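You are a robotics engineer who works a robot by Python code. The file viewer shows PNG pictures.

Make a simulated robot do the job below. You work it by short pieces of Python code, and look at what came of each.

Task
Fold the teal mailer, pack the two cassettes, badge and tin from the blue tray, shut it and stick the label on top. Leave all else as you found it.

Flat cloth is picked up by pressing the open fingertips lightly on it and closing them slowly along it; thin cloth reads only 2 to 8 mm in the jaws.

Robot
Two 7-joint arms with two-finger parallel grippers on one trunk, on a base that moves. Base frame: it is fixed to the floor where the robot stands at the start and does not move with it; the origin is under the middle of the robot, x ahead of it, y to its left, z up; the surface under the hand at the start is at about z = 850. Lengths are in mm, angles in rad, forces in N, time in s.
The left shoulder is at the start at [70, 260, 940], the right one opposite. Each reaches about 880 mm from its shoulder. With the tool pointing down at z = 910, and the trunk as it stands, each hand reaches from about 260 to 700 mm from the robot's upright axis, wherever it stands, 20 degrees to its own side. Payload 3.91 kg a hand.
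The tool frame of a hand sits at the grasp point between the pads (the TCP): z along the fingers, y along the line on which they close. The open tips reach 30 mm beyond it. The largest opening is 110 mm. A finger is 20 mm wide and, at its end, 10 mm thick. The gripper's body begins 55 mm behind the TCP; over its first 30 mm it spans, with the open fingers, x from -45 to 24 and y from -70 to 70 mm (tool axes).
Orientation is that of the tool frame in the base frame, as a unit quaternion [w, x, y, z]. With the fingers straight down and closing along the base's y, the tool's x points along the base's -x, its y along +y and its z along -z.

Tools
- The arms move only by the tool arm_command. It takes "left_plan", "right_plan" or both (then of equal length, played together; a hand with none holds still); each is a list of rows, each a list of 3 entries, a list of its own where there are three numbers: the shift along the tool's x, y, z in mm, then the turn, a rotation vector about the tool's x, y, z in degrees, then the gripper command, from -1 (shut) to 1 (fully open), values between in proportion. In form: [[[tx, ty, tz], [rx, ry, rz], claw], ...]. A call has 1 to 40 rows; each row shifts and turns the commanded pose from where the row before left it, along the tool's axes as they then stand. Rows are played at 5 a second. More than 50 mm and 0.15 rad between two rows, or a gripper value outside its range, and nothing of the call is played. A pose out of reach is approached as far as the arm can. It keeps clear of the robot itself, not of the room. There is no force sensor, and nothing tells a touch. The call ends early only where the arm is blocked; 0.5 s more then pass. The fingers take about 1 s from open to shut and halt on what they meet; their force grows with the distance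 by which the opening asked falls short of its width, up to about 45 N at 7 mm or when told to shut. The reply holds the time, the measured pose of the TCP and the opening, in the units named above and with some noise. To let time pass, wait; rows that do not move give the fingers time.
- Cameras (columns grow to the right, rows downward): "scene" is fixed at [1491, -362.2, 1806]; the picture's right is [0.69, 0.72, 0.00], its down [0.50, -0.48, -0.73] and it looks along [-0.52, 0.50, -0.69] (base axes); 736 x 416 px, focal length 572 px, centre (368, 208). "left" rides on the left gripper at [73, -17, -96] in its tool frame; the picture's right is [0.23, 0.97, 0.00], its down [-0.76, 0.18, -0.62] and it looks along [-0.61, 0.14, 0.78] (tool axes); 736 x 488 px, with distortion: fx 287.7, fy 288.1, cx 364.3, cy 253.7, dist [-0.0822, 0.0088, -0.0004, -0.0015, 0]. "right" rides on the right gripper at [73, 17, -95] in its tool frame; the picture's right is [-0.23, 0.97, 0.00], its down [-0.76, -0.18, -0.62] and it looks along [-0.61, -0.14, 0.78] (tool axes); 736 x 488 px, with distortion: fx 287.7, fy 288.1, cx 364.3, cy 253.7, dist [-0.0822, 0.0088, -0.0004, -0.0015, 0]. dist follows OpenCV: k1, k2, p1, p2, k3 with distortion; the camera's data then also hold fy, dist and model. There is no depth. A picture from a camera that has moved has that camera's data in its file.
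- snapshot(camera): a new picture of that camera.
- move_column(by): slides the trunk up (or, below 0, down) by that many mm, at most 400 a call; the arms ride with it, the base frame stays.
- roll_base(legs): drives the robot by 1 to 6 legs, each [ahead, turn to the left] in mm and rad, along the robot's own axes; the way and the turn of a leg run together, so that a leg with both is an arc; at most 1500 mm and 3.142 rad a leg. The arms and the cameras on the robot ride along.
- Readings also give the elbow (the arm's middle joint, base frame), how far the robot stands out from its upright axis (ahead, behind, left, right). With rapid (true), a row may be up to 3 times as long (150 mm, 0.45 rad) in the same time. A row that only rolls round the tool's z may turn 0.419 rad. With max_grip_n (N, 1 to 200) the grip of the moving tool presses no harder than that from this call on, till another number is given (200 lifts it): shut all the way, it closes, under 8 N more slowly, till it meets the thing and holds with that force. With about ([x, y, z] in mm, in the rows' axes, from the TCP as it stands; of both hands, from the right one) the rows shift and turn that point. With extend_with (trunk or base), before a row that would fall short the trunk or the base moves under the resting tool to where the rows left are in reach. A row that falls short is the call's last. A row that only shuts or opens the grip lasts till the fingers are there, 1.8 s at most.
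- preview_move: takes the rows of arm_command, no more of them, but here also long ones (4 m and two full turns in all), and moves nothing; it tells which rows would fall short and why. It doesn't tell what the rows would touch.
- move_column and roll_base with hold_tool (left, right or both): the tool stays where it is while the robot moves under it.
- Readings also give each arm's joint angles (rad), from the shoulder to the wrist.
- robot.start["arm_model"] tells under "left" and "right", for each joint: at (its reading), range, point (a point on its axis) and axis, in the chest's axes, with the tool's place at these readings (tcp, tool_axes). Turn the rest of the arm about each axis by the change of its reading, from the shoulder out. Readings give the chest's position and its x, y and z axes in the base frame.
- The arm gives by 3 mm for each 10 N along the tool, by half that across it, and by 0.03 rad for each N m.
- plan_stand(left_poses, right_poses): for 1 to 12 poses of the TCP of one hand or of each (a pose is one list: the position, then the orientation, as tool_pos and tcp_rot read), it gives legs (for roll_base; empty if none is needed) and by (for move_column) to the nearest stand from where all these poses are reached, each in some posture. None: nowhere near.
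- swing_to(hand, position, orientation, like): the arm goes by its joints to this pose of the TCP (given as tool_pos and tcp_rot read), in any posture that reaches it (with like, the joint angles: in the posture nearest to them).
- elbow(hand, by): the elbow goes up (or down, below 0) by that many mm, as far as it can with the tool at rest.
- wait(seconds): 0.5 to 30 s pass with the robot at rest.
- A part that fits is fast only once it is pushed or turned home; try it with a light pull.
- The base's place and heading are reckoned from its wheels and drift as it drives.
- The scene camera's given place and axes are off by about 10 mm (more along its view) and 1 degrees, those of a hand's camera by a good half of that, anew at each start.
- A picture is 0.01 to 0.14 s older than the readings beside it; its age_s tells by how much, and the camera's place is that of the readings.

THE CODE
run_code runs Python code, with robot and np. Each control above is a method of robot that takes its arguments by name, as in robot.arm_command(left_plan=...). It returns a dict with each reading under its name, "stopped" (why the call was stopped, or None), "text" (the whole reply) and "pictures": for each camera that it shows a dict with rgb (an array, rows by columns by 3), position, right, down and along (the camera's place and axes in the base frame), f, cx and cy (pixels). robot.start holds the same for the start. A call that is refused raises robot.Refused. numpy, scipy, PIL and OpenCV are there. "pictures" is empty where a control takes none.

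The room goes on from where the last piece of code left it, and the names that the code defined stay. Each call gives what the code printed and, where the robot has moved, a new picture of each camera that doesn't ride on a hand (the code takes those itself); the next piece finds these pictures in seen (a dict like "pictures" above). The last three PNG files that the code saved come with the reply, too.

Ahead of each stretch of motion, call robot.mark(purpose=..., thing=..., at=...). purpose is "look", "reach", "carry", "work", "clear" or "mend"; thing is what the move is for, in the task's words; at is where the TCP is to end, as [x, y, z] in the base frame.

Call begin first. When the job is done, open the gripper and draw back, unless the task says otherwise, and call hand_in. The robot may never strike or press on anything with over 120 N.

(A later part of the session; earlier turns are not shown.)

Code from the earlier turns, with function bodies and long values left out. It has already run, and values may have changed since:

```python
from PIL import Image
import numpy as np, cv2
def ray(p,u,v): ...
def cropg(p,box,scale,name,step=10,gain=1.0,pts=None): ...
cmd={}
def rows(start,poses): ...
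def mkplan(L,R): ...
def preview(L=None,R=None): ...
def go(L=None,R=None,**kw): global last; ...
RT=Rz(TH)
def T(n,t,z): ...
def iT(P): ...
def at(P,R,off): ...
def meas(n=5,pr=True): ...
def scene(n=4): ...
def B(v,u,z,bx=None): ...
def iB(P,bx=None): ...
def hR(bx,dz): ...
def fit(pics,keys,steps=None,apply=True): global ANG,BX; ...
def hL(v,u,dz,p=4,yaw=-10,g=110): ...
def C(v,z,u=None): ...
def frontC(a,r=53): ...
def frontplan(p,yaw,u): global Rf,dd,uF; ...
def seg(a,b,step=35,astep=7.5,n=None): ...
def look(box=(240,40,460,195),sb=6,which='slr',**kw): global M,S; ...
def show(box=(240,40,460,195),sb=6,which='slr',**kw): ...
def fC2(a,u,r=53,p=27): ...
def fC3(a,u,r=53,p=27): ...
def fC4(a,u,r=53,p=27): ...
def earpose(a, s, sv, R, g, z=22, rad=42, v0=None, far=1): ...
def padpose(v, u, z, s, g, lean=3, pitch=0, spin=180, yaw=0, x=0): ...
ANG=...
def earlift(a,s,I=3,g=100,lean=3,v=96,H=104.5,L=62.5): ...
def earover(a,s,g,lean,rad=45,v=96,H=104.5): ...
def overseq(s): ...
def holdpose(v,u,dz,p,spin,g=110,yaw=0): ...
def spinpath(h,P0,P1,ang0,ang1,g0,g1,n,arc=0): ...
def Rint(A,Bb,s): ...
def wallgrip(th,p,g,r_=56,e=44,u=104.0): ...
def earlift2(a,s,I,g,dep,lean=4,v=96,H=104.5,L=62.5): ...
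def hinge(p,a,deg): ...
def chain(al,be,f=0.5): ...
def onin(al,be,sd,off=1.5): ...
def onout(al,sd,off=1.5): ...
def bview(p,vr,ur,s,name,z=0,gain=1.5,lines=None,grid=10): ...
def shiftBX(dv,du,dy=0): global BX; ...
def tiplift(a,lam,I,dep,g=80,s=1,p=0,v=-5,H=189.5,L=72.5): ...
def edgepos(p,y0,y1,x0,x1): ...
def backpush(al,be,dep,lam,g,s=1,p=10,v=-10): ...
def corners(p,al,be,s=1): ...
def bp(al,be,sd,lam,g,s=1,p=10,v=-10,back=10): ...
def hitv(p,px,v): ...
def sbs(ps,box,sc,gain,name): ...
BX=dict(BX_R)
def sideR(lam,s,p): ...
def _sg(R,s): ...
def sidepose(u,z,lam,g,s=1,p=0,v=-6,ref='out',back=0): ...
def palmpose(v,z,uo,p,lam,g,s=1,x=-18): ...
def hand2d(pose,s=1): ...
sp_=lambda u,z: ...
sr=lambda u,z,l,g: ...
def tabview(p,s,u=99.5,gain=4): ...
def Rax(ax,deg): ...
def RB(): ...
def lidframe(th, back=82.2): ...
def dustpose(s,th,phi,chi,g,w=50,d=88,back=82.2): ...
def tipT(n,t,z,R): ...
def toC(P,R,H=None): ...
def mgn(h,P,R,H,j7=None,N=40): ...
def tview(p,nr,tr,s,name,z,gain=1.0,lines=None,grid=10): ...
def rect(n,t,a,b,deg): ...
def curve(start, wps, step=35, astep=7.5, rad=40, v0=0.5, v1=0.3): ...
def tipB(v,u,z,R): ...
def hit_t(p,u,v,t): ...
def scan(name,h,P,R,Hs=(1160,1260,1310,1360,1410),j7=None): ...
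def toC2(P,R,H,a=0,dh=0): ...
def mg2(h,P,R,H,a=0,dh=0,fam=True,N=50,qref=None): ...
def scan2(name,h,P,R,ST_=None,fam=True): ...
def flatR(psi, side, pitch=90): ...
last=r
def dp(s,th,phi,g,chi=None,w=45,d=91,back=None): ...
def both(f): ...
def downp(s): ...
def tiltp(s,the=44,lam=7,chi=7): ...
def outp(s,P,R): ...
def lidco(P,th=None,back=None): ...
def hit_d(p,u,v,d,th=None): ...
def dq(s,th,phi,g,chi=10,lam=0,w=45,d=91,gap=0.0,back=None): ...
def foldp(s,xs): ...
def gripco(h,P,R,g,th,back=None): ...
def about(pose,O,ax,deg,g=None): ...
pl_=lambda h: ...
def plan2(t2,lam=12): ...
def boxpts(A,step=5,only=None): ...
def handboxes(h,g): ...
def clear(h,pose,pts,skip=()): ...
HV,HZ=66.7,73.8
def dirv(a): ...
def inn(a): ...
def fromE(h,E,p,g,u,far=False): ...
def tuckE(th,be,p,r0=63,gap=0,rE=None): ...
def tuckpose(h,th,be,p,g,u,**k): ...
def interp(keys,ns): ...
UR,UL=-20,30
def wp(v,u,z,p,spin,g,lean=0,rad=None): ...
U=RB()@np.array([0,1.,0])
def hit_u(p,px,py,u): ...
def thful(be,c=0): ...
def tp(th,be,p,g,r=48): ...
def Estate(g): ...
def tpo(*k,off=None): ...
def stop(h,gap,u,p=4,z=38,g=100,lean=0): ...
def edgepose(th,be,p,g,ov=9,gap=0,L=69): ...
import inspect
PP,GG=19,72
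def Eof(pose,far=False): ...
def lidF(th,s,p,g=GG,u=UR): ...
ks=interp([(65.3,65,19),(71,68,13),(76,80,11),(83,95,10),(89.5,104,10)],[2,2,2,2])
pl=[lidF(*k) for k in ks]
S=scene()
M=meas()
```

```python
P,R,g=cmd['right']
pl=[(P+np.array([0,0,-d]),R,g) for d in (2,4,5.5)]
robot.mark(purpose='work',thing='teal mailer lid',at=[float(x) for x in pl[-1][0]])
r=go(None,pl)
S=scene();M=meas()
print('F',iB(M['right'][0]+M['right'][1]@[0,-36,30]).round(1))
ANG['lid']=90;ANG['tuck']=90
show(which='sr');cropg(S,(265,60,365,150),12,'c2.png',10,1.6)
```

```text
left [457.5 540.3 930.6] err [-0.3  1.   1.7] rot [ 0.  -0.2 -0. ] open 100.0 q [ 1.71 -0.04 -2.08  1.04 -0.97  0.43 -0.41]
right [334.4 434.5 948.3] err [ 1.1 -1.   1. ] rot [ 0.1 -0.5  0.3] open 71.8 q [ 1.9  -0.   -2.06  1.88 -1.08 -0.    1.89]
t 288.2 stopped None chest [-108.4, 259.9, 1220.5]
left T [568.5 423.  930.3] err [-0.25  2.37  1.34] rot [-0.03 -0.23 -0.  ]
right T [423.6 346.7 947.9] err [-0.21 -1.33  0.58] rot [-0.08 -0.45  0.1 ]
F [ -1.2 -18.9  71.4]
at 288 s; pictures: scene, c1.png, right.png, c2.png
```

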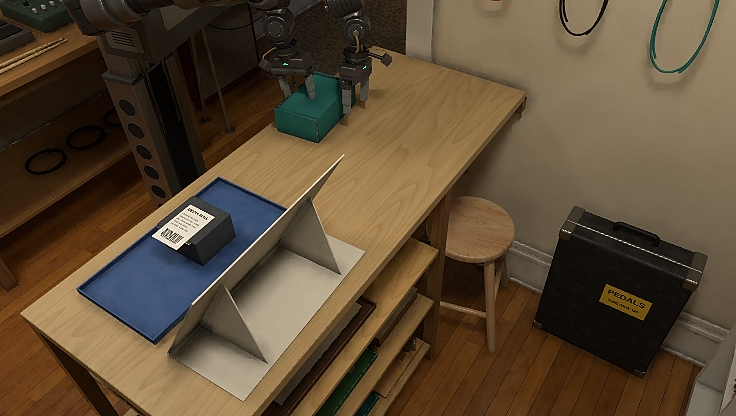

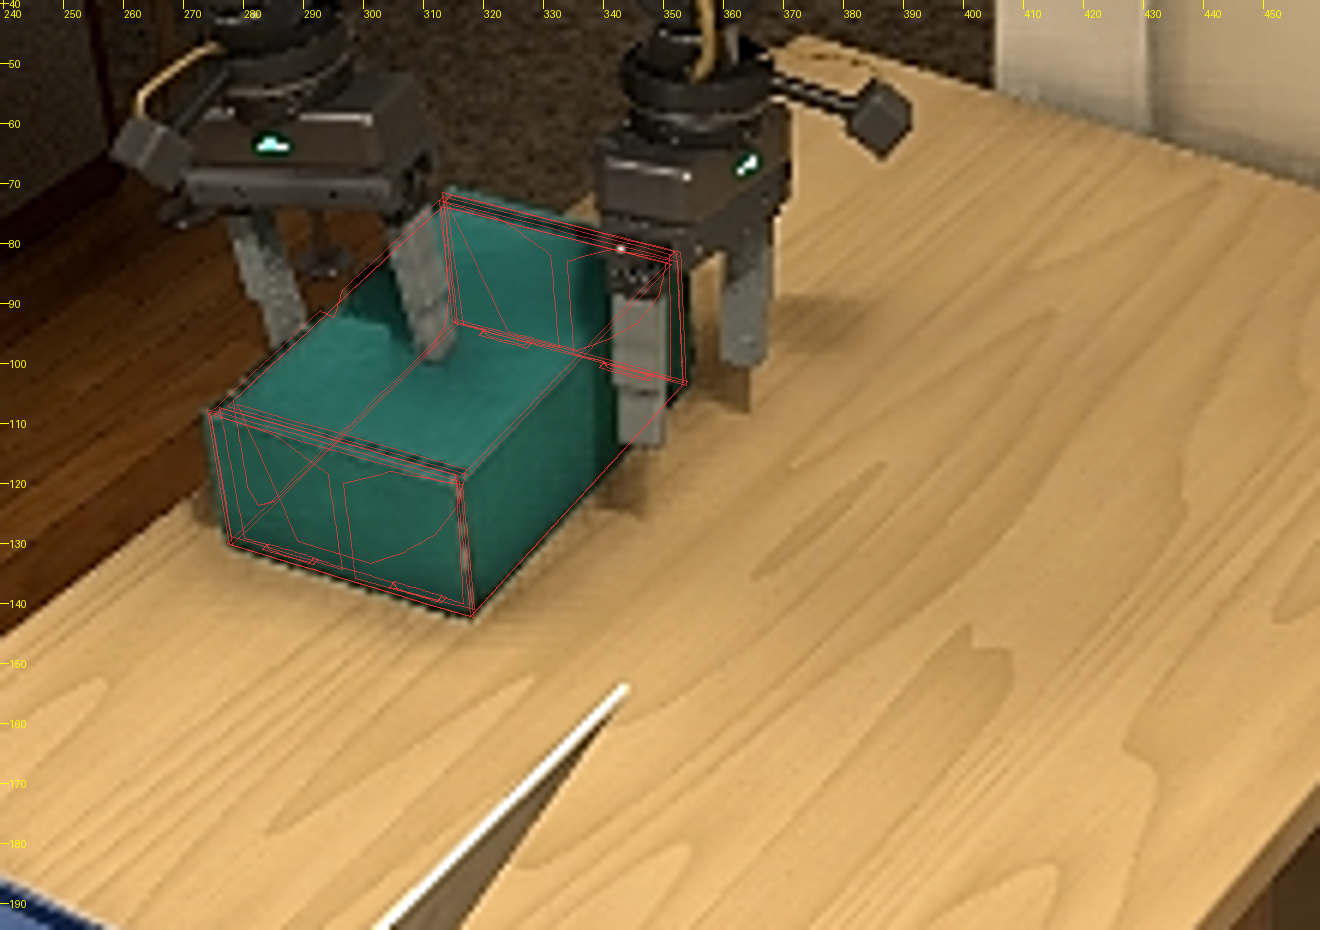

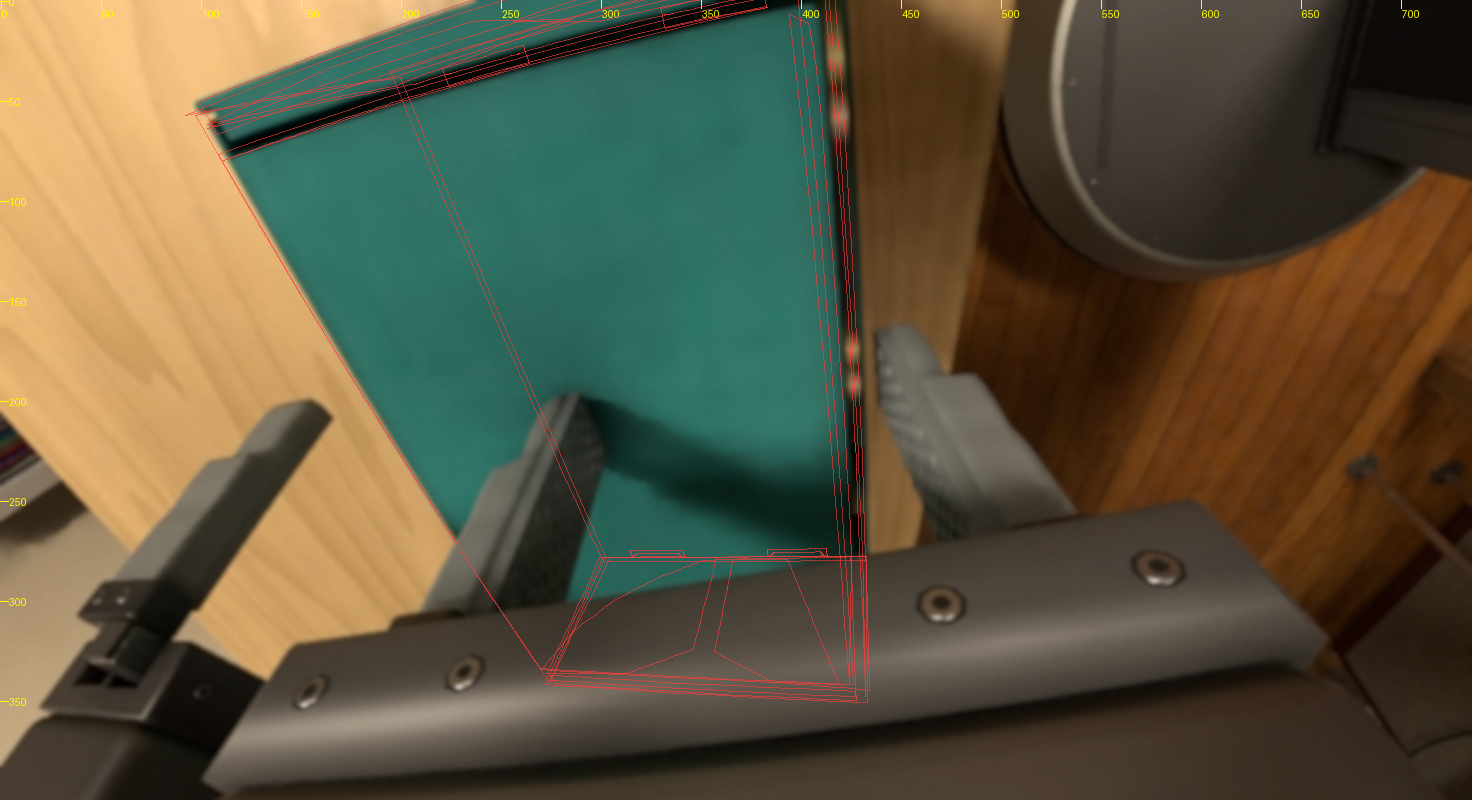

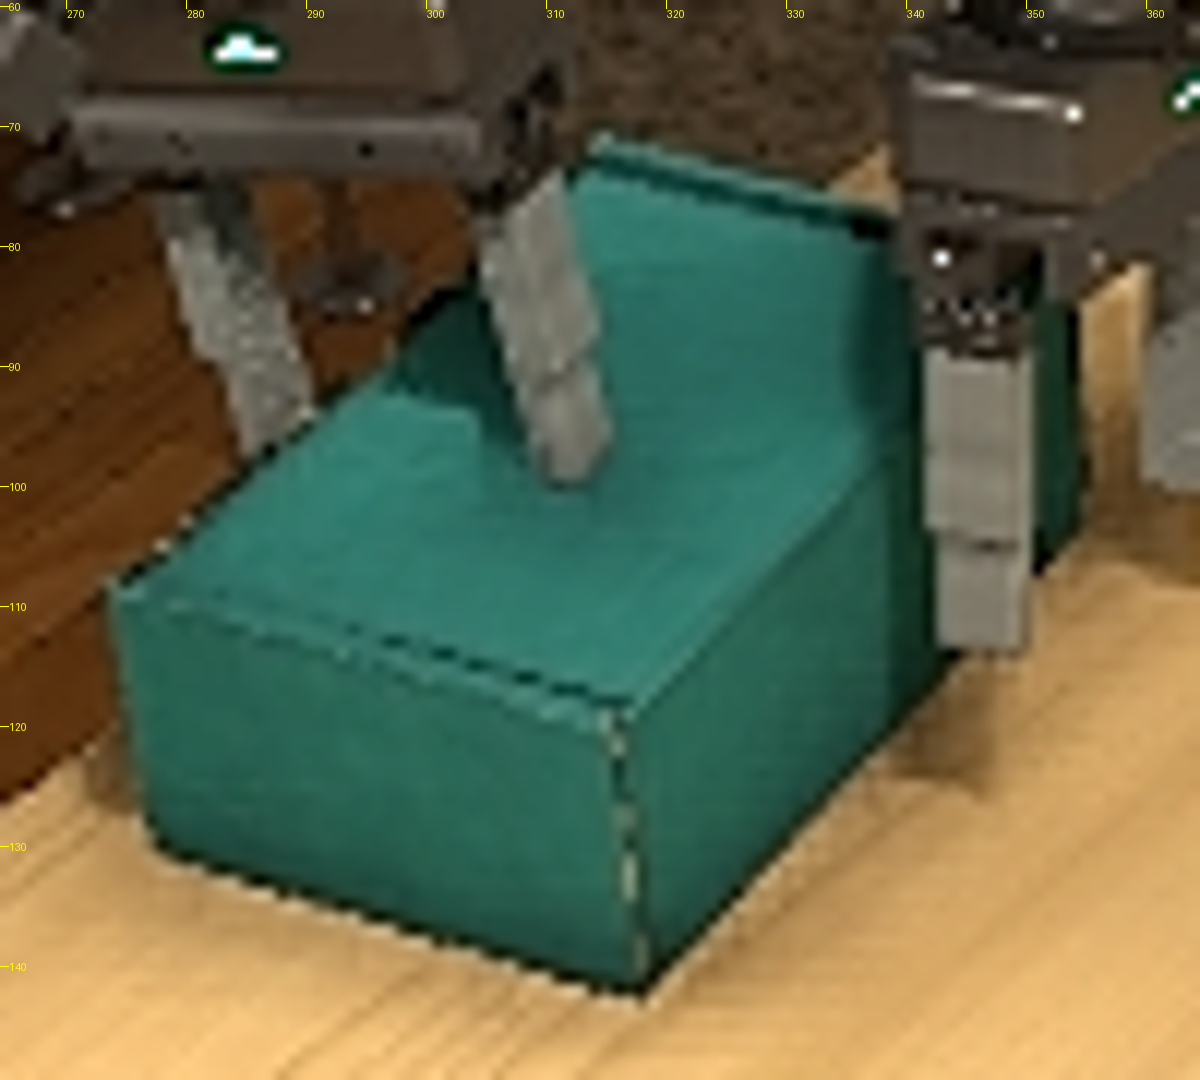

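```python
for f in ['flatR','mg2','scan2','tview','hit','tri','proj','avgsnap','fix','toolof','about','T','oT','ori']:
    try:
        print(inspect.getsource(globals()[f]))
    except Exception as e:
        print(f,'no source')
S=scene(8)
cropg(S,(130,175,270,285),9,'c1.png',10,1.2)
import glob,os
print(sorted(glob.glob('*.png'),key=os.path.getmtime)[-60:])
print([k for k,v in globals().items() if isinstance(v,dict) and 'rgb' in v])
```

```text
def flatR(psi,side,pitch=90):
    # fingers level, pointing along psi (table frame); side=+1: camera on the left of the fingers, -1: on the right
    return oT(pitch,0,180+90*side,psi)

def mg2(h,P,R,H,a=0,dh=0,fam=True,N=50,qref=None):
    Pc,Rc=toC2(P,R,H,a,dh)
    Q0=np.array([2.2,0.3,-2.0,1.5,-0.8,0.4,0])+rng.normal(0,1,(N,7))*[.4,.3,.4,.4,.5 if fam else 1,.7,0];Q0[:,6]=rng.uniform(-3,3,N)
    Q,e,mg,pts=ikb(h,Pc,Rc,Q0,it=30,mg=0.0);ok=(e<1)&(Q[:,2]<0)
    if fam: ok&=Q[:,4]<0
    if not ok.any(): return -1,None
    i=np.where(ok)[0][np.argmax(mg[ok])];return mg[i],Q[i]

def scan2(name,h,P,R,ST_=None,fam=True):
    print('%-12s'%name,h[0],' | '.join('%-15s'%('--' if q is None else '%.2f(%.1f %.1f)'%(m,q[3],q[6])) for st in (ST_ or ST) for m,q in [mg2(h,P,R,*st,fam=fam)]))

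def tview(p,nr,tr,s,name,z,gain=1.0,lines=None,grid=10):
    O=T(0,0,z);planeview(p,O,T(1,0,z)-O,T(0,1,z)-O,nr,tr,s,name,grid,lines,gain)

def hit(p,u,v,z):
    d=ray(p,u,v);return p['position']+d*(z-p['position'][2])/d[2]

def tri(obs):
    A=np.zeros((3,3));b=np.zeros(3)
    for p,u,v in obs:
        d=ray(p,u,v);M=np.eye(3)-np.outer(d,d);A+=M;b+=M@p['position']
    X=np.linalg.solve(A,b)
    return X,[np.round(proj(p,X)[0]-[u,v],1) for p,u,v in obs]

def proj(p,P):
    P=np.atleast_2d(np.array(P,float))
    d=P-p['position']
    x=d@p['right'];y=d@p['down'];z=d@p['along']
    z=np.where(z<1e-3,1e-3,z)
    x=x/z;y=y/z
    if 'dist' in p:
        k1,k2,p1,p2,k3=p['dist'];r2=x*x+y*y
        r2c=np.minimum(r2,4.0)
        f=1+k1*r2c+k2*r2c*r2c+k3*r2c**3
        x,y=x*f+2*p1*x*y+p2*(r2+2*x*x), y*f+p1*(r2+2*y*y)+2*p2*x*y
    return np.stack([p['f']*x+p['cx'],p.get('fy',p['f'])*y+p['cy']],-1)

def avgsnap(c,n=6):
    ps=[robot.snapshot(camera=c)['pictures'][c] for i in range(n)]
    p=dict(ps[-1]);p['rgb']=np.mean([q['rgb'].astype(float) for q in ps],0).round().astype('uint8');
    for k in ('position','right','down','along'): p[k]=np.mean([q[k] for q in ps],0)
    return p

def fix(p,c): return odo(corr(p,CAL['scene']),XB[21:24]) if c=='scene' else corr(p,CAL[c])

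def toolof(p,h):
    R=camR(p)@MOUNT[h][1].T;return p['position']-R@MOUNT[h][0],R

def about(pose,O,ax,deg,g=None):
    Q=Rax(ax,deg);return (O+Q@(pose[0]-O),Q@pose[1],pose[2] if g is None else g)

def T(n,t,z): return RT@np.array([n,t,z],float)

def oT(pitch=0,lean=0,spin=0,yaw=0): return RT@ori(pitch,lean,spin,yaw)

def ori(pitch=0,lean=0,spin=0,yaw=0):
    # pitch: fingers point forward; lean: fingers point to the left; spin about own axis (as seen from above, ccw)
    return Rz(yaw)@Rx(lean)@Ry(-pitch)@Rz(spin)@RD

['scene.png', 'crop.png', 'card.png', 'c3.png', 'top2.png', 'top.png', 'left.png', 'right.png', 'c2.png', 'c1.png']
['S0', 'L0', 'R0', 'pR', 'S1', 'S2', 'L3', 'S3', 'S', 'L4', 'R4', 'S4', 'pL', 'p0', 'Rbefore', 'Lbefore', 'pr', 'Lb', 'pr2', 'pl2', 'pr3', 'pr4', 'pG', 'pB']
at 288 s; pictures: c1.png
```

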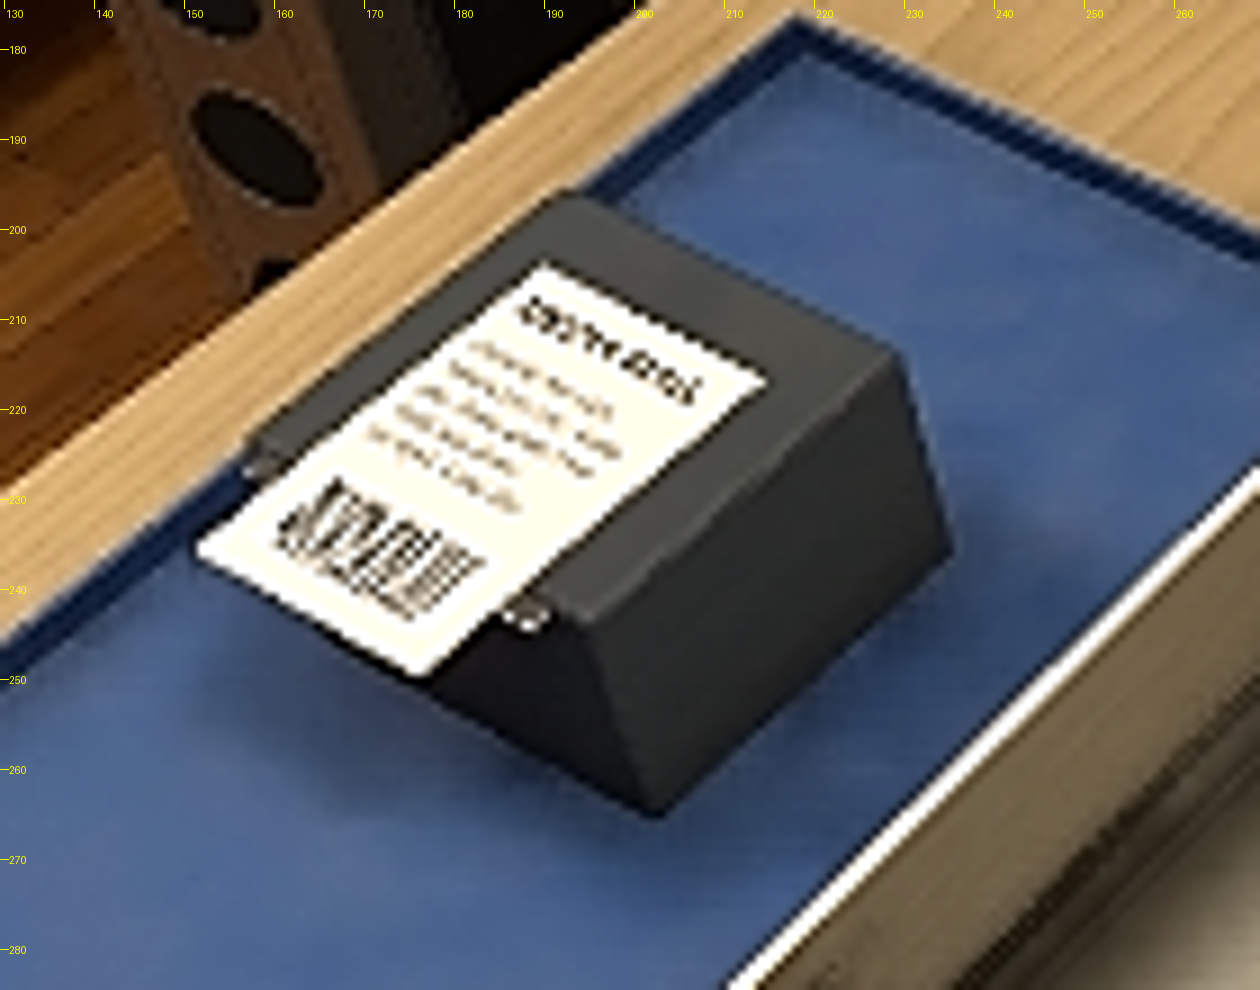

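```python
I=Image.open('card.png');print(I.size);I.save('c1.png')
print({k:last[k] for k in last if k not in('pictures','text')})
print(robot.start['arm_model']['right'])
```

```text
(1500, 1000)
{'stopped': None, 't': 288.2, 'left_tool_pos': [457.5, 540.3, 930.6], 'left_tcp_rot': [0.091, 0.976, 0.197, 0.038], 'left_opening': 100.0, 'left_joint angles': [1.71, -0.035, -2.084, 1.045, -0.972, 0.426, -0.41], 'left_elbow': [200.0, 646.9, 1256.3], 'right_tool_pos': [334.4, 434.5, 948.3], 'right_tcp_rot': [-0.076, 0.83, -0.55, 0.051], 'right_opening': 71.8, 'right_joint angles': [1.897, -0.005, -2.056, 1.881, -1.075, -0.002, 1.89], 'right_elbow': [380.2, 235.1, 1327.8], "right joints allow a turn about the tool's z of": [1.222, -5.061], 'trunk travel left (down, up)': [-730.0, 210.0], 'robot x, y, heading': [-107.6, 259.5, 0.44], 'stands out': [730.0, 284.0, 325.0, 327.0], 'chest position': [-108.4, 259.9, 1220.5], 'chest axes': [[0.9054, 0.4246, 0.0], [-0.4246, 0.9054, 0.0], [0.0, -0.0001, 1.0]]}
{'at': [2.65691, -0.24103, -2.17136, 1.34181, -0.85382, 1.21143, -2.99743], 'range': [[-1.15192, 2.96706], [-0.40143, 2.56563], [-2.56563, 2.56563], [0.03491, 2.51327], [-1.46608, 1.46608], [-2.00713, 2.00713], [-3.00197, 3.00197]], 'point': [[69.9, -188.0, 0.0], [69.9, -260.4, 0.0], [121.2, -233.3, 97.6], [253.7, -145.3, 311.6], [380.6, 49.9, 287.1], [452.5, 60.4, 259.8], [452.5, 60.4, 204.8]], 'axis': [[0.0, -1.0, -0.0003], [0.8849, 0.0001, -0.4659], [0.4524, 0.2384, 0.8593], [-0.7929, 0.5487, 0.2652], [0.3479, 0.0503, 0.9362], [-0.1439, 0.9896, 0.0003], [0.0001, 0.0003, -1.0]], 'slides': [False, False, False, False, False, False, False], 'tcp': [452.5, 60.4, 69.8], 'tool_axes': [[-1.0, -0.0002, -0.0001], [-0.0002, 1.0, 0.0003], [0.0001, 0.0003, -1.0]]}
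at 288 s; pictures: c1.png
```

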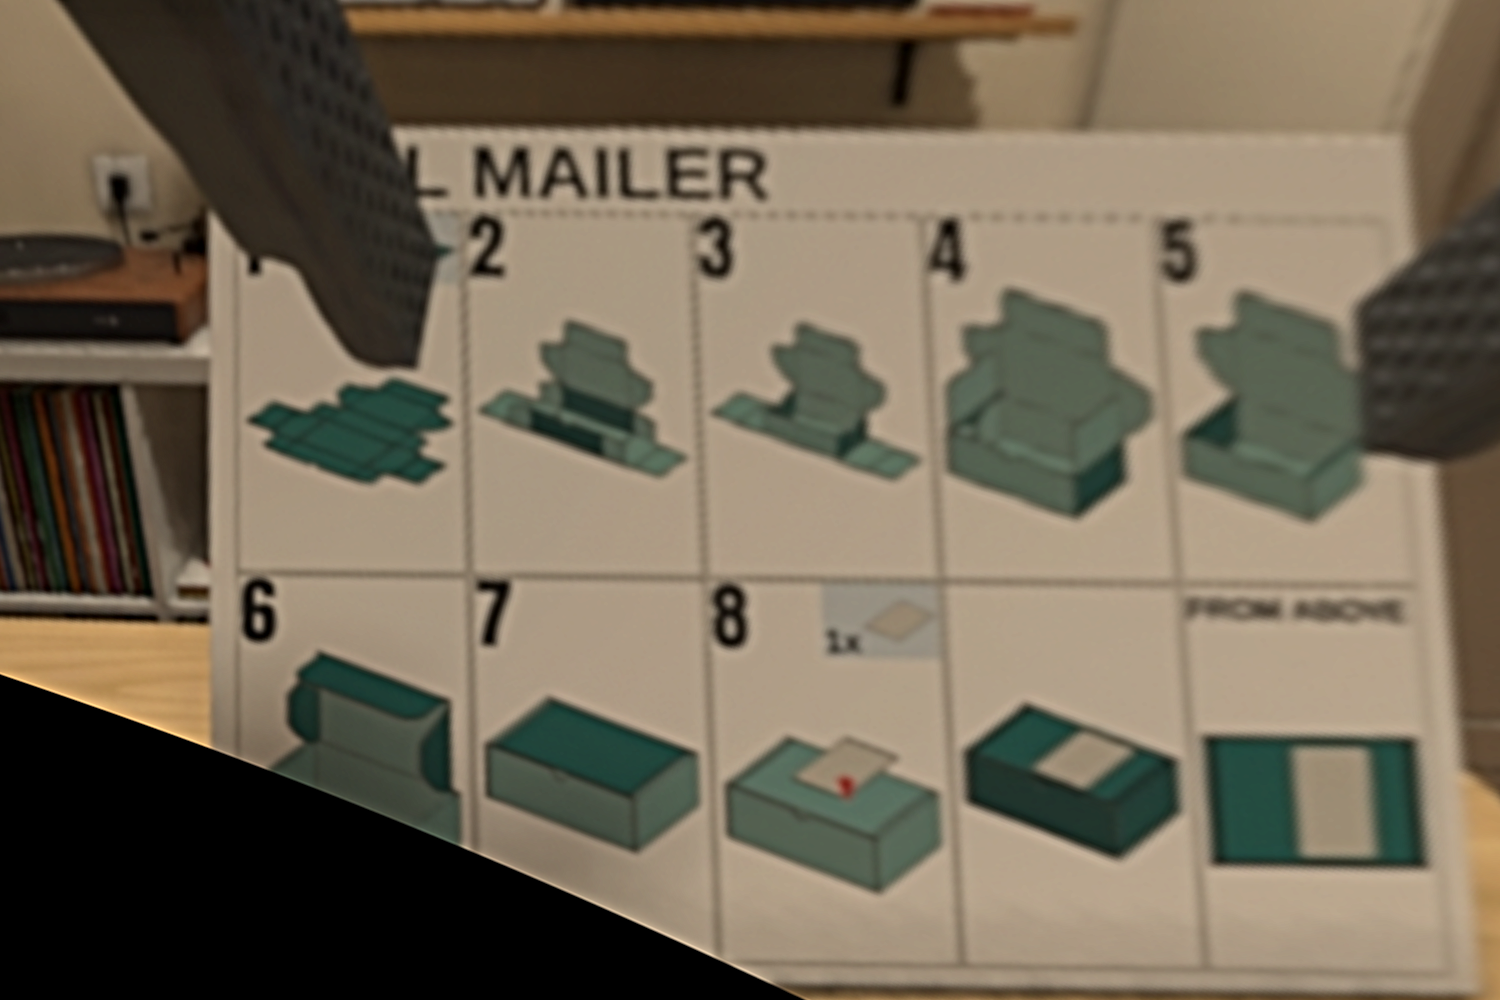

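```python
pr_=M['right'][2];P,R=M['right'][:2]
for uv in [(147,322),(600,251),(663,318),(103,390)]:
    d=R.T@ray(pr_,*uv);o=R.T@(pr_['position']-P)
    print(uv,'z=-55:',(o+d*(-55-o[2])/d[2]).round(1),' x=24:',(o+d*(24-o[0])/d[0]).round(1))
print(iT(np.array([-107.6,259.5,0])).round(1),np.degrees(0.44-np.arctan2(RT[1,0],RT[0,0])))
ST=[(H,a,dh) for a,dh in[(0,0),(-80,0),(-150,0)] for H in(1000,1110,1220)]
print(ST)
yw=BX['yaw']
for psi in(90,75,60):
    Rp=flatR(psi,-1);scan2('pick%d'%psi,'right',at(T(541,-236,930),Rp,[0,0,30]),Rp,ST)
    Rq=Rax(U if False else B(0,1,0)-B(0,0,0),6)@flatR(psi-90+yw,-1)
    scan2('put%d'%psi,'right',at(B(-37,-20,86),Rq,[0,0,30]),Rq,ST)
for psi in(0,15):
    Rp=flatR(psi,-1);scan2('pick%d'%psi,'right',at(T(535,-243,930),Rp,[0,0,30]),Rp,ST)
    Rq=flatR(psi+90+yw,-1);scan2('put%d'%psi,'right',at(B(44,-26,90),Rq,[0,0,30]),Rq,ST)
for nm,v in(('Lback',45),('Lfront',-45)):
    w=wp(v,-20,75,5,180,0);scan2(nm,'left',w[0],w[1],ST)
```

```text
(147, 322) z=-55: [ 22.4 -56.2 -55. ]  x=24: [ 24.  -53.8 -56.5]
(600, 251) z=-55: [ 21.1  55.9 -55. ]  x=24: [ 24.   53.4 -57.7]
(663, 318) z=-55: [-11.5  85.3 -55. ]  x=24: [ 24.   53.5 -75.1]
(103, 390) z=-55: [ -10.7 -106.1  -55. ]  x=24: [ 24.  -54.  -74.8]
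[-45.6 277.2   0. ] 12.026737365320514
[(1000, 0, 0), (1110, 0, 0), (1220, 0, 0), (1000, -80, 0), (1110, -80, 0), (1220, -80, 0), (1000, -150, 0), (1110, -150, 0), (1220, -150, 0)]
pick90       r --              | --              | --              | --              | --              | --              | --              | --              | --             
put90        r --              | --              | --              | --              | --              | 0.00(1.9 0.8)   | 0.15(2.0 0.0)   | 0.18(1.9 0.5)   | 0.23(1.7 0.7)  
pick75       r 0.36(1.0 -0.4)  | 0.15(0.6 -1.0)  | --              | 0.23(0.5 -0.2)  | --              | --              | --              | --              | --             
put75        r --              | --              | --              | --              | --              | --              | --              | --              | 0.05(1.6 0.6)  
pick60       r 0.38(1.3 -0.1)  | 0.04(0.7 -1.5)  | 0.44(0.6 -1.2)  | 0.74(1.1 -0.2)  | 0.66(0.9 -0.3)  | 0.36(0.4 -0.5)  | 0.63(0.7 -0.4)  | 0.36(0.4 -0.3)  | --             
put60        r --              | --              | --              | --              | --              | --              | --              | --              | --             
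pick0        r 0.32(2.2 -0.3)  | 0.10(2.1 -0.6)  | 0.00(1.8 -0.9)  | 0.15(2.0 -0.3)  | 0.01(1.9 -0.7)  | --              | --              | --              | --             
put0         r 0.72(1.8 -0.4)  | 0.81(1.7 -0.6)  | 1.02(1.5 -0.7)  | 1.04(1.5 -0.2)  | 1.01(1.4 -0.3)  | 0.91(1.1 -0.5)  | 0.89(1.1 -0.1)  | 0.82(0.9 -0.3)  | 0.51(0.5 -0.5) 
pick15       r 0.50(2.0 -0.2)  | 0.23(1.9 -0.6)  | 0.07(1.7 -0.8)  | 0.31(1.9 -0.2)  | 0.07(1.7 -0.6)  | --              | --              | --              | --             
put15        r 0.95(1.6 -0.3)  | 1.05(1.5 -0.4)  | 0.95(1.2 -0.6)  | 0.91(1.1 -0.3)  | 0.84(1.0 -0.5)  | 0.66(0.7 -0.4)  | 0.50(0.5 -0.1)  | --              | --             
Lback        l 0.19(1.1 -0.3)  | 0.24(1.3 -0.2)  | 0.24(1.3 -0.2)  | --              | 0.05(0.9 -0.3)  | 0.06(0.8 -0.4)  | --              | --              | --             
Lfront       l 0.32(1.6 0.1)   | 0.32(1.7 0.2)   | 0.30(1.7 0.1)   | 0.23(1.2 -0.2)  | 0.27(1.4 -0.2)  | 0.27(1.3 -0.2)  | 0.06(0.9 -0.2)  | 0.14(0.9 -0.5)  | 0.16(0.8 -0.5)
at 288 s; pictures: none, as the robot has not moved
```

```python
ST=[(1220,0,0),(1160,0,0),(1100,0,0)]
Ub=B(0,1,0)-B(0,0,0);Vb=B(1,0,0)-B(0,0,0);U,V=Ub,Vb
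for psi in(15,25,35,45):
    Rp=flatR(psi,-1);Pp=at(T(530,-241,930),Rp,[0,0,30]);scan2('pick%d'%psi,'right',Pp,Rp,ST)
    scan2(' pre','right',Pp-Rp[:,2]*55+[0,0,5],Rp,ST)
    scan2(' lift','right',Pp+[0,0,60],Rax(T(1,0,0),-12)@Rp,ST)
    Rq=Rax(Ub,-9)@flatR(psi+90+yw,-1);scan2(' put','right',at(B(42,-33,90),Rq,[0,0,30]),Rq,ST)
    scan2(' out','right',at(B(90,-60,100),Rq,[0,0,30]),Rq,ST)
print((Rax(Ub,-9)@Vb).round(2))
tview(S,(470,610),(-290,-100),6,'c1.png',930)
```

```text
pick15       r 0.09(1.7 -0.8)  | 0.13(1.8 -0.7)  | 0.26(1.9 -0.5) 
 pre         r 0.10(1.8 -0.7)  | 0.20(1.9 -0.6)  | 0.29(2.0 -0.4) 
 lift        r 0.13(1.8 -0.8)  | 0.28(1.9 -0.7)  | 0.49(2.0 -0.4) 
 put         r 0.98(1.3 -0.8)  | 1.04(1.4 -0.7)  | 1.01(1.5 -0.6) 
 out         r 0.83(1.0 -1.0)  | 0.91(1.2 -0.8)  | 0.96(1.3 -0.7) 
pick25       r 0.14(1.5 -0.9)  | 0.18(1.7 -0.7)  | 0.30(1.8 -0.5) 
 pre         r 0.16(1.6 -0.8)  | 0.24(1.7 -0.6)  | 0.37(1.8 -0.4) 
 lift        r 0.21(1.7 -0.8)  | 0.34(1.8 -0.7)  | 0.55(1.9 -0.4) 
 put         r 0.79(1.0 -1.1)  | 0.85(1.2 -0.9)  | 0.90(1.3 -0.8) 
 out         r 0.55(0.8 -0.6)  | 0.63(1.0 -0.5)  | 0.68(1.1 -0.7) 
pick35       r 0.09(1.3 -1.0)  | 0.19(1.5 -0.8)  | 0.30(1.6 -0.6) 
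 pre         r 0.24(1.3 -1.1)  | 0.31(1.5 -0.8)  | 0.40(1.6 -0.5) 
 lift        r 0.24(1.5 -1.0)  | 0.36(1.6 -0.8)  | 0.62(1.7 -0.4) 
 put         r 0.52(0.9 -0.6)  | 0.59(1.0 -0.6)  | 0.63(1.2 -0.5) 
 out         r 0.19(0.4 -0.6)  | 0.34(0.7 -0.5)  | 0.40(0.8 -0.4) 
pick45       r --              | 0.08(1.2 -1.1)  | 0.22(1.4 -0.8) 
 pre         r --              | 0.19(1.1 -1.1)  | 0.37(1.3 -0.9) 
 lift        r 0.13(1.3 -1.1)  | 0.32(1.5 -0.5)  | 0.70(1.6 -0.4) 
 put         r 0.24(0.6 -0.7)  | 0.33(0.8 -0.7)  | 0.38(0.9 -0.5) 
 out         r --              | --              | 0.07(0.5 -0.4) 
[0.93 0.34 0.16]
at 288 s; pictures: c1.png
```

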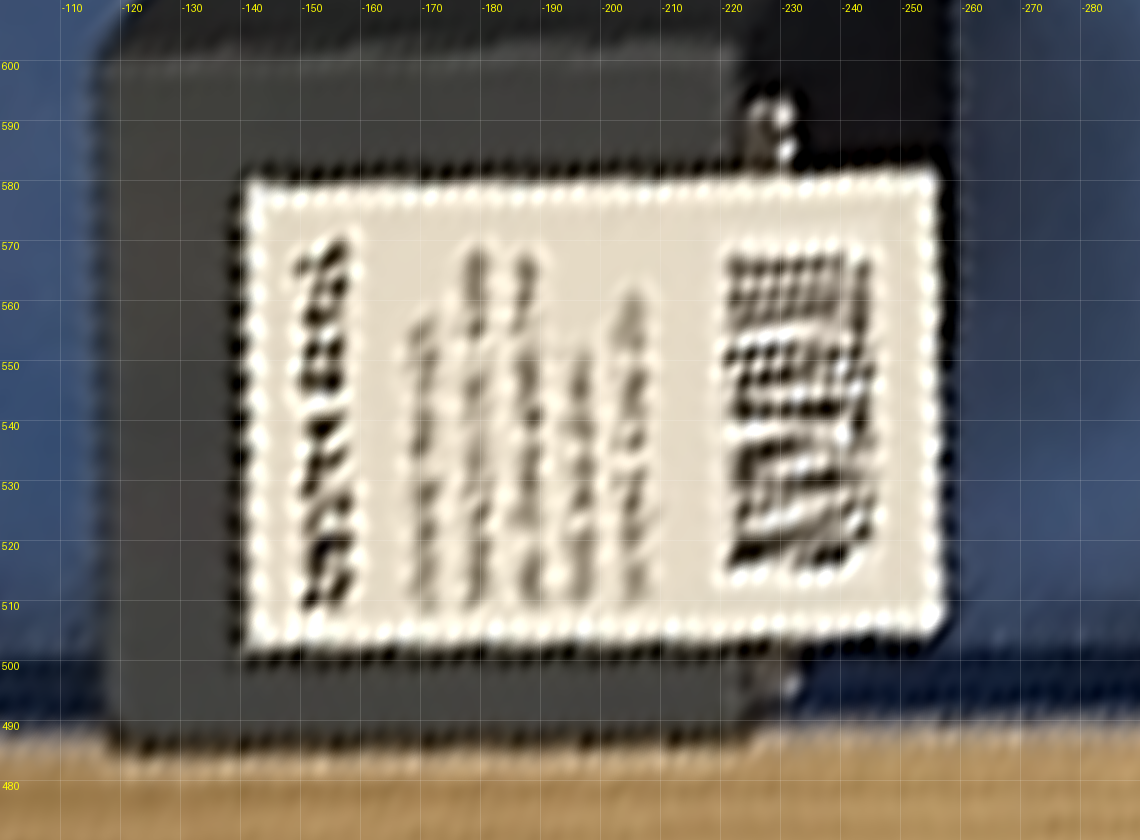

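```python
P,R,g=cmd['right']
pl=[(P+np.array([0,0,d])-Ub*e,R,g) for d,e in ((4,0),(14,0),(28,3),(42,10))]
robot.mark(purpose='clear',thing='teal mailer lid',at=[float(x) for x in pl[-1][0]])
r=go(None,pl)
S=scene();M=meas()
show(which='sr');cropg(S,(265,60,365,150),12,'c2.png',10,1.6)
```

```text
left [457.7 540.6 930.6] err [-0.1  1.3  1.7] rot [ 0.  -0.2 -0. ] open 100.0 q [ 1.71 -0.04 -2.08  1.05 -0.98  0.43 -0.41]
right [337.6 425.6 989.5] err [ 0.9 -0.5  0.2] rot [-0.  -0.1  0.2] open 71.7 q [ 1.99  0.04 -2.02  1.93 -1.09  0.08  1.9 ]
t 289.6 stopped None chest [-106.9, 260.2, 1217.6]
left T [568.6 423.3 930.2] err [-0.1   2.61  1.26] rot [-0.05 -0.22 -0.  ]
right T [426.3 335.8 989. ] err [ 1.22 -2.28 -0.3 ] rot [-0.08 -0.24  0.11]
at 290 s; pictures: scene, c1.png, right.png, c2.png
```

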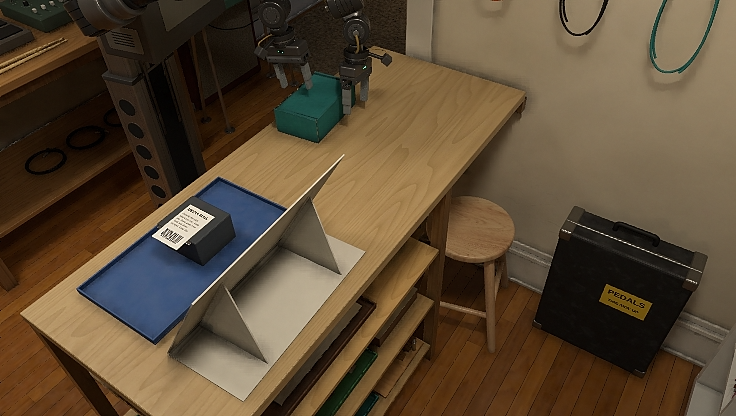

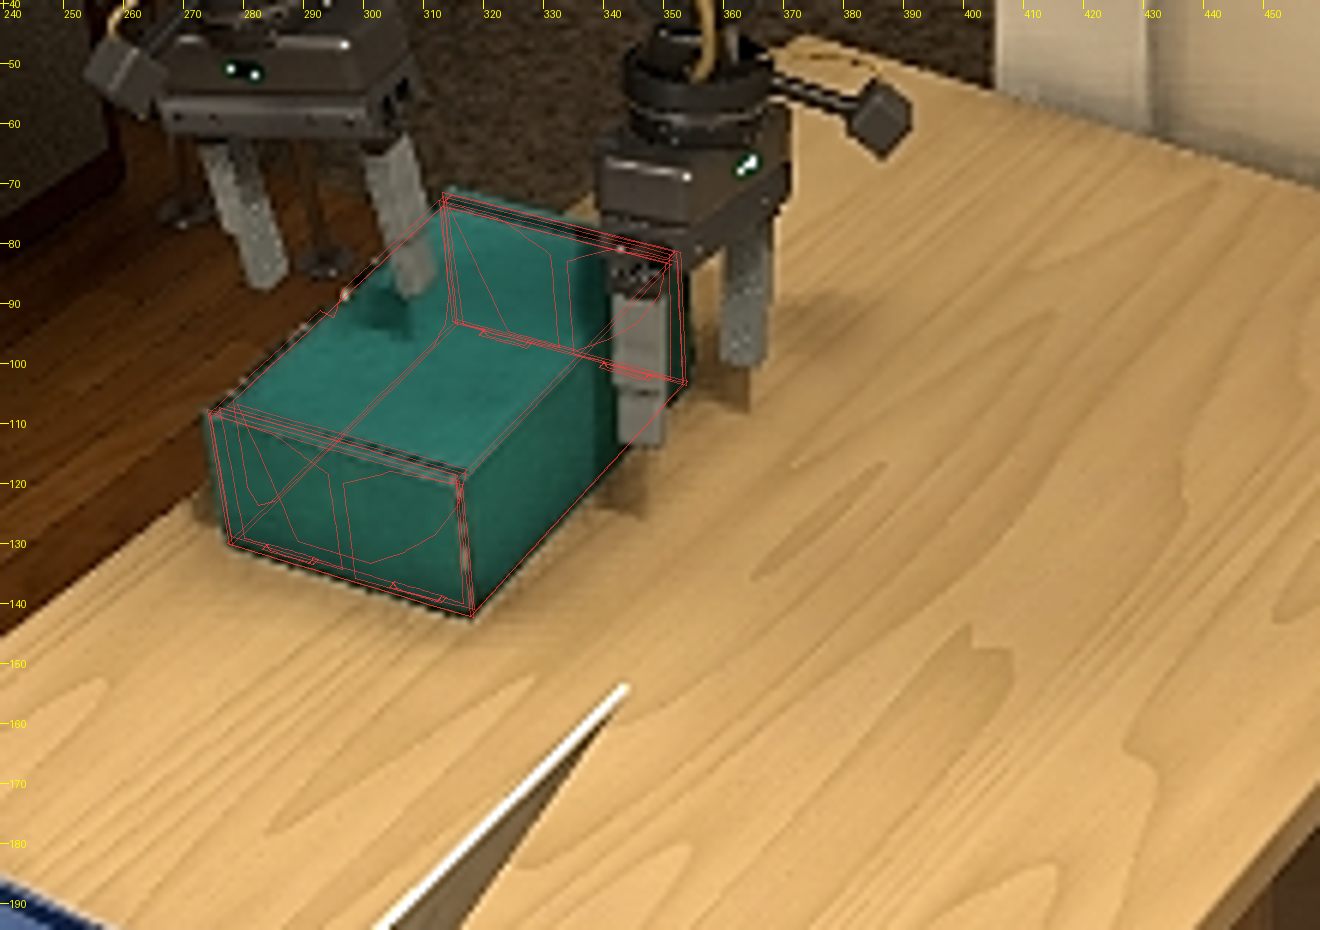

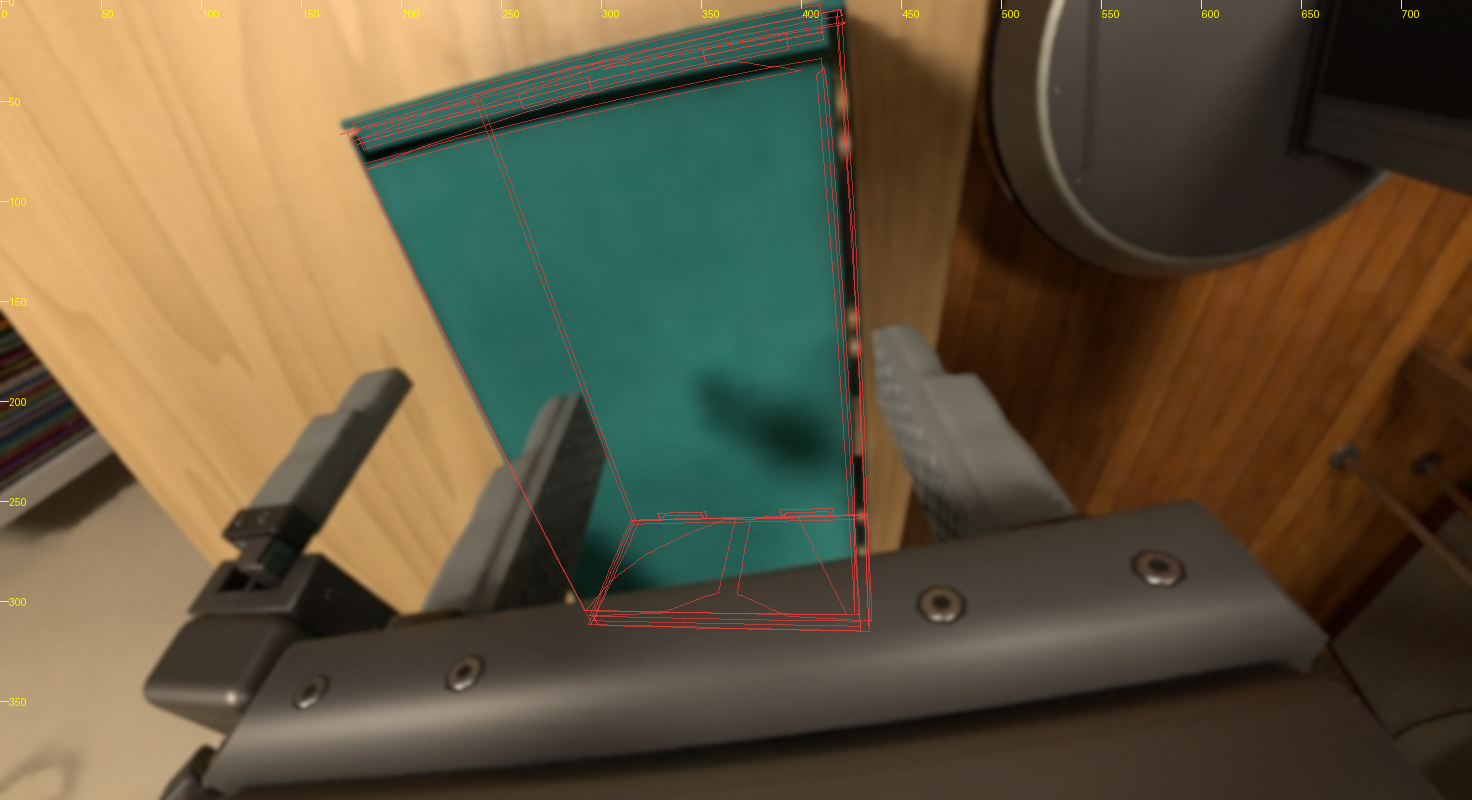

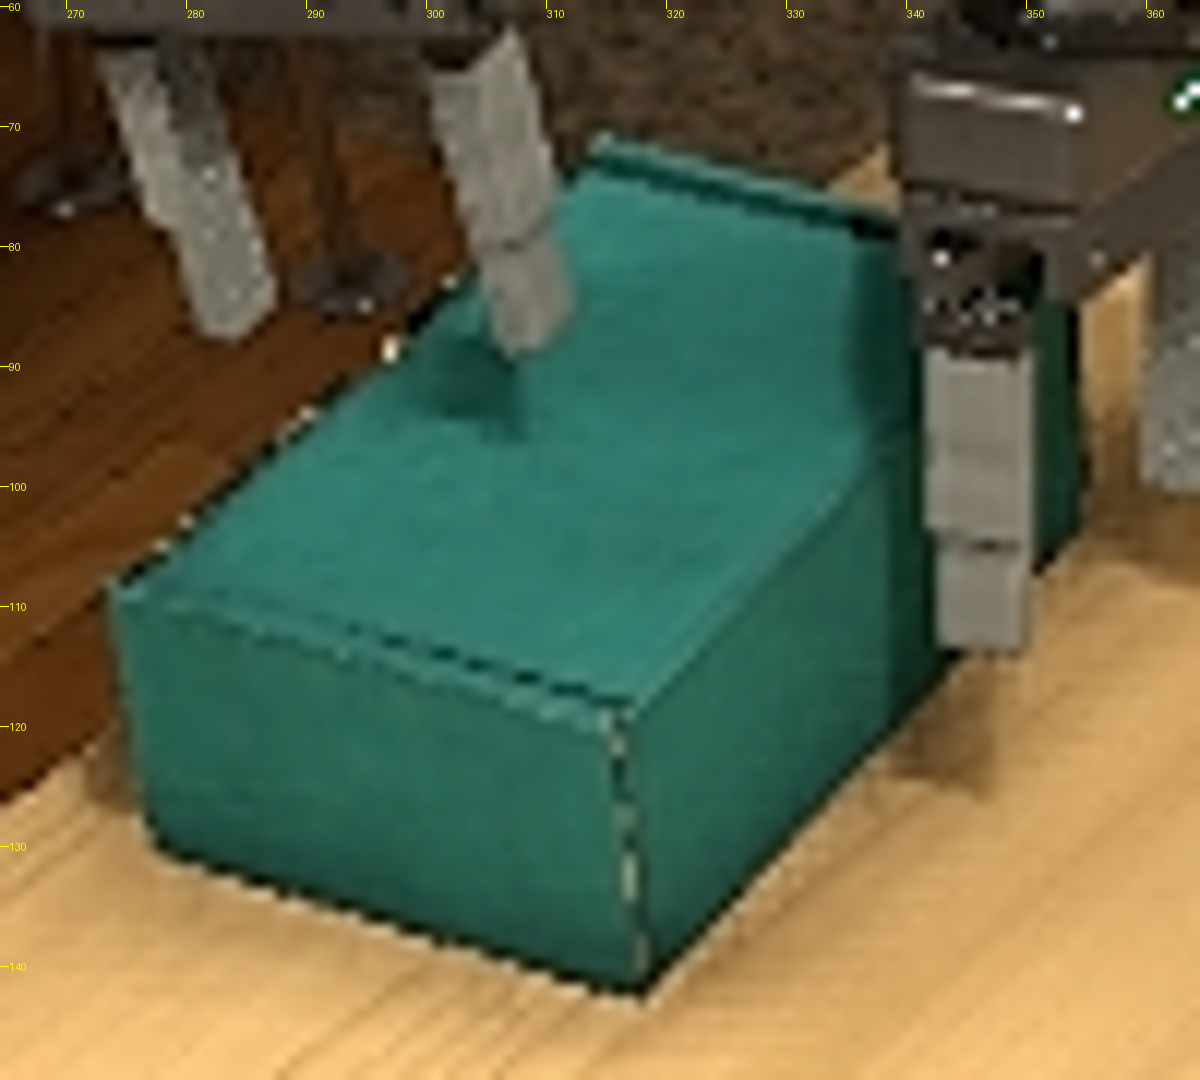

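```python
PSI=22
def tipT2(n,t,z,R,g): return (at(T(n,t,z),R,[0,0,30]),R,g)
Rp=flatR(PSI,-1)
tipP=T(532,-244,930)
w=[tipT2(445,200,1005,flatR(12,-1,24),60)+(80,),tipT2(470,-80,1020,flatR(18,-1,55),40)+(90,),tipT2(468,-262,980,flatR(PSI,-1,74),30)]
plA=curve(cmd['right'],w,step=45,astep=7.5)
pre=(at(tipP,Rp,[0,0,30])-Rp[:,2]*48,Rp,30)
plB=curve(plA[-1],[pre],step=20,astep=5)
plC=curve(pre,[(at(tipP,Rp,[0,0,30]),Rp,24)],step=15)
print(len(plA),len(plB),len(plC),iT(pre[0]+Rp[:,2]*30))
for p in plA+plB: 
    cam=p[0]+p[1]@[73,17,-95];lo=p[0]+p[1]@[0,56,-55]
    print(iT(p[0]+p[1][:,2]*30).round(0),iT(cam).round(0),iT(lo).round(0))
preview(None,plA+plB+plC)
```

```text
16 5 5 [ 487.49517498 -261.98111648  930.        ]
[433. 313. 968.] [ 402.  233. 1086.] [ 361.  300. 1039.]
[437. 274. 981.] [ 400.  192. 1096.] [ 361.  259. 1046.]
[442. 233. 993.] [ 397.  149. 1103.] [ 361.  217. 1052.]
[ 446.  191. 1001.] [ 394.  105. 1107.] [ 361.  173. 1054.]
[ 450.  149. 1007.] [ 392.   60. 1106.] [ 362.  128. 1053.]
[ 454.  107. 1009.] [ 390.   15. 1102.] [ 363.   84. 1048.]
[ 458.   64. 1011.] [ 388.  -30. 1097.] [ 364.   39. 1042.]
[ 462.   22. 1014.] [ 387.  -75. 1092.] [ 366.   -5. 1037.]
[ 465.  -20. 1016.] [ 386. -121. 1086.] [ 369.  -49. 1030.]
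[ 467.  -62. 1015.] [ 385. -165. 1076.] [ 371.  -93. 1021.]
[ 469. -104. 1011.] [ 384. -210. 1064.] [ 373. -137. 1010.]
[ 470. -146. 1005.] [ 382. -254. 1049.] [ 374. -180.  996.]
[ 469. -187.  996.] [ 381. -298. 1031.] [ 375. -222.  979.]
[ 469. -223.  988.] [ 380. -336. 1015.] [ 376. -259.  965.]
[ 468. -247.  983.] [ 380. -360. 1005.] [ 377. -283.  956.]
[ 468. -262.  980.] [ 380. -376.  998.] [ 378. -298.  950.]
[ 472. -262.  971.] [ 383. -377.  982.] [ 383. -298.  935.]
[ 477. -262.  957.] [ 388. -377.  958.] [ 392. -296.  914.]
[ 482. -262.  944.] [ 393. -377.  937.] [ 400. -295.  895.]
[ 485. -262.  935.] [ 396. -377.  922.] [ 405. -294.  882.]
[ 487. -262.  930.] [ 399. -376.  913.] [ 409. -294.  874.]
right hand would fall short: row 6, 7, 8, 9, 10, 11, 12, 13, 14, 15, 16, 17, 18, 19, 20, 21 (row 6: joint 3, 4 at its end (1 is at the shoulder); short by 42.0 mm and 0.087 rad; another posture of the arm reaches the last pose; with extend_with the robot looks for a place from which the rows are in reach)
at 290 s; pictures: scene
```

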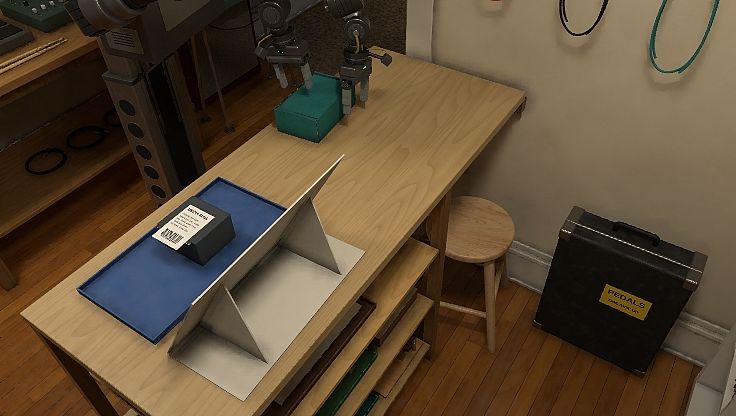

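```python
def pv(L=None,R=None):
    pp,n=mkplan(L,R)
    if n>40:
        idx=np.unique(np.linspace(0,n-1,40).round().astype(int));pp={h:[p[i] for i in idx] for h,p in pp.items()}
    r=robot.preview_move(**{h+'_plan':rows(cmd[h],p) for h,p in pp.items()});return r['text'][:230]
cands={
'a':[tipT2(510,200,1000,flatR(15,-1,18),60)+(80,),tipT2(540,-100,1000,flatR(25,-1,42),40)+(90,),tipT2(480,-262,975,flatR(PSI,-1,70),30)],
'b':[tipT2(520,180,1000,flatR(30,-1,20),60)+(80,),tipT2(540,-100,1000,flatR(40,-1,50),40)+(90,),tipT2(480,-262,975,flatR(28,-1,72),30)],
'c':[tipT2(480,200,990,flatR(10,-1,10),60)+(80,),tipT2(500,-130,995,flatR(18,-1,30),40)+(90,),tipT2(480,-262,975,flatR(PSI,-1,62),30)],
}
PL={}
for k,w in cands.items():
    a=curve(cmd['right'],w,step=45,astep=7.5);b=curve(a[-1],[pre],step=20,astep=7);PL[k]=(a,b)
    print(k,len(a),len(b),pv(None,a+b+plC))
    print([round(mg2('right',p[0],p[1],1220)[0],2) for p in a+b+plC])
```

```text
a 16 5 every row is in reach
[np.float64(0.46), np.float64(0.44), np.float64(0.43), np.float64(0.38), np.float64(0.32), np.float64(0.27), np.float64(0.24), np.float64(0.23), np.float64(0.26), np.float64(0.3), np.float64(0.35), np.float64(0.4), np.float64(0.46), np.float64(0.54), np.float64(0.44), np.float64(0.41), np.float64(0.33), np.float64(0.24), np.float64(0.2), np.float64(0.14), np.float64(0.15), np.float64(0.15), np.float64(0.13), np.float64(0.11), np.float64(0.14), np.float64(0.13)]
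b 16 5 every row is in reach
[np.float64(0.46), np.float64(0.46), np.float64(0.42), np.float64(0.38), np.float64(0.34), np.float64(0.3), np.float64(0.28), np.float64(0.29), np.float64(0.33), np.float64(0.39), np.float64(0.46), np.float64(0.52), np.float64(0.58), np.float64(0.51), np.float64(0.42), np.float64(0.39), np.float64(0.33), np.float64(0.26), np.float64(0.21), np.float64(0.17), np.float64(0.13), np.float64(0.15), np.float64(0.14), np.float64(0.13), np.float64(0.14), np.float64(0.11)]
c 17 6 every row is in reach
[np.float64(0.46), np.float64(0.45), np.float64(0.43), np.float64(0.38), np.float64(0.33), np.float64(0.27), np.float64(0.22), np.float64(0.2), np.float64(0.21), np.float64(0.24), np.float64(0.28), np.float64(0.33), np.float64(0.4), np.float64(0.47), np.float64(0.53), np.float64(0.58), np.float64(0.55), np.float64(0.48), np.float64(0.32), np.float64(0.24), np.float64(0.21), np.float64(0.17), np.float64(0.15), np.float64(0.14), np.float64(0.14), np.float64(0.12), np.float64(0.13), np.float64(0.12)]
at 290 s; pictures: scene
```

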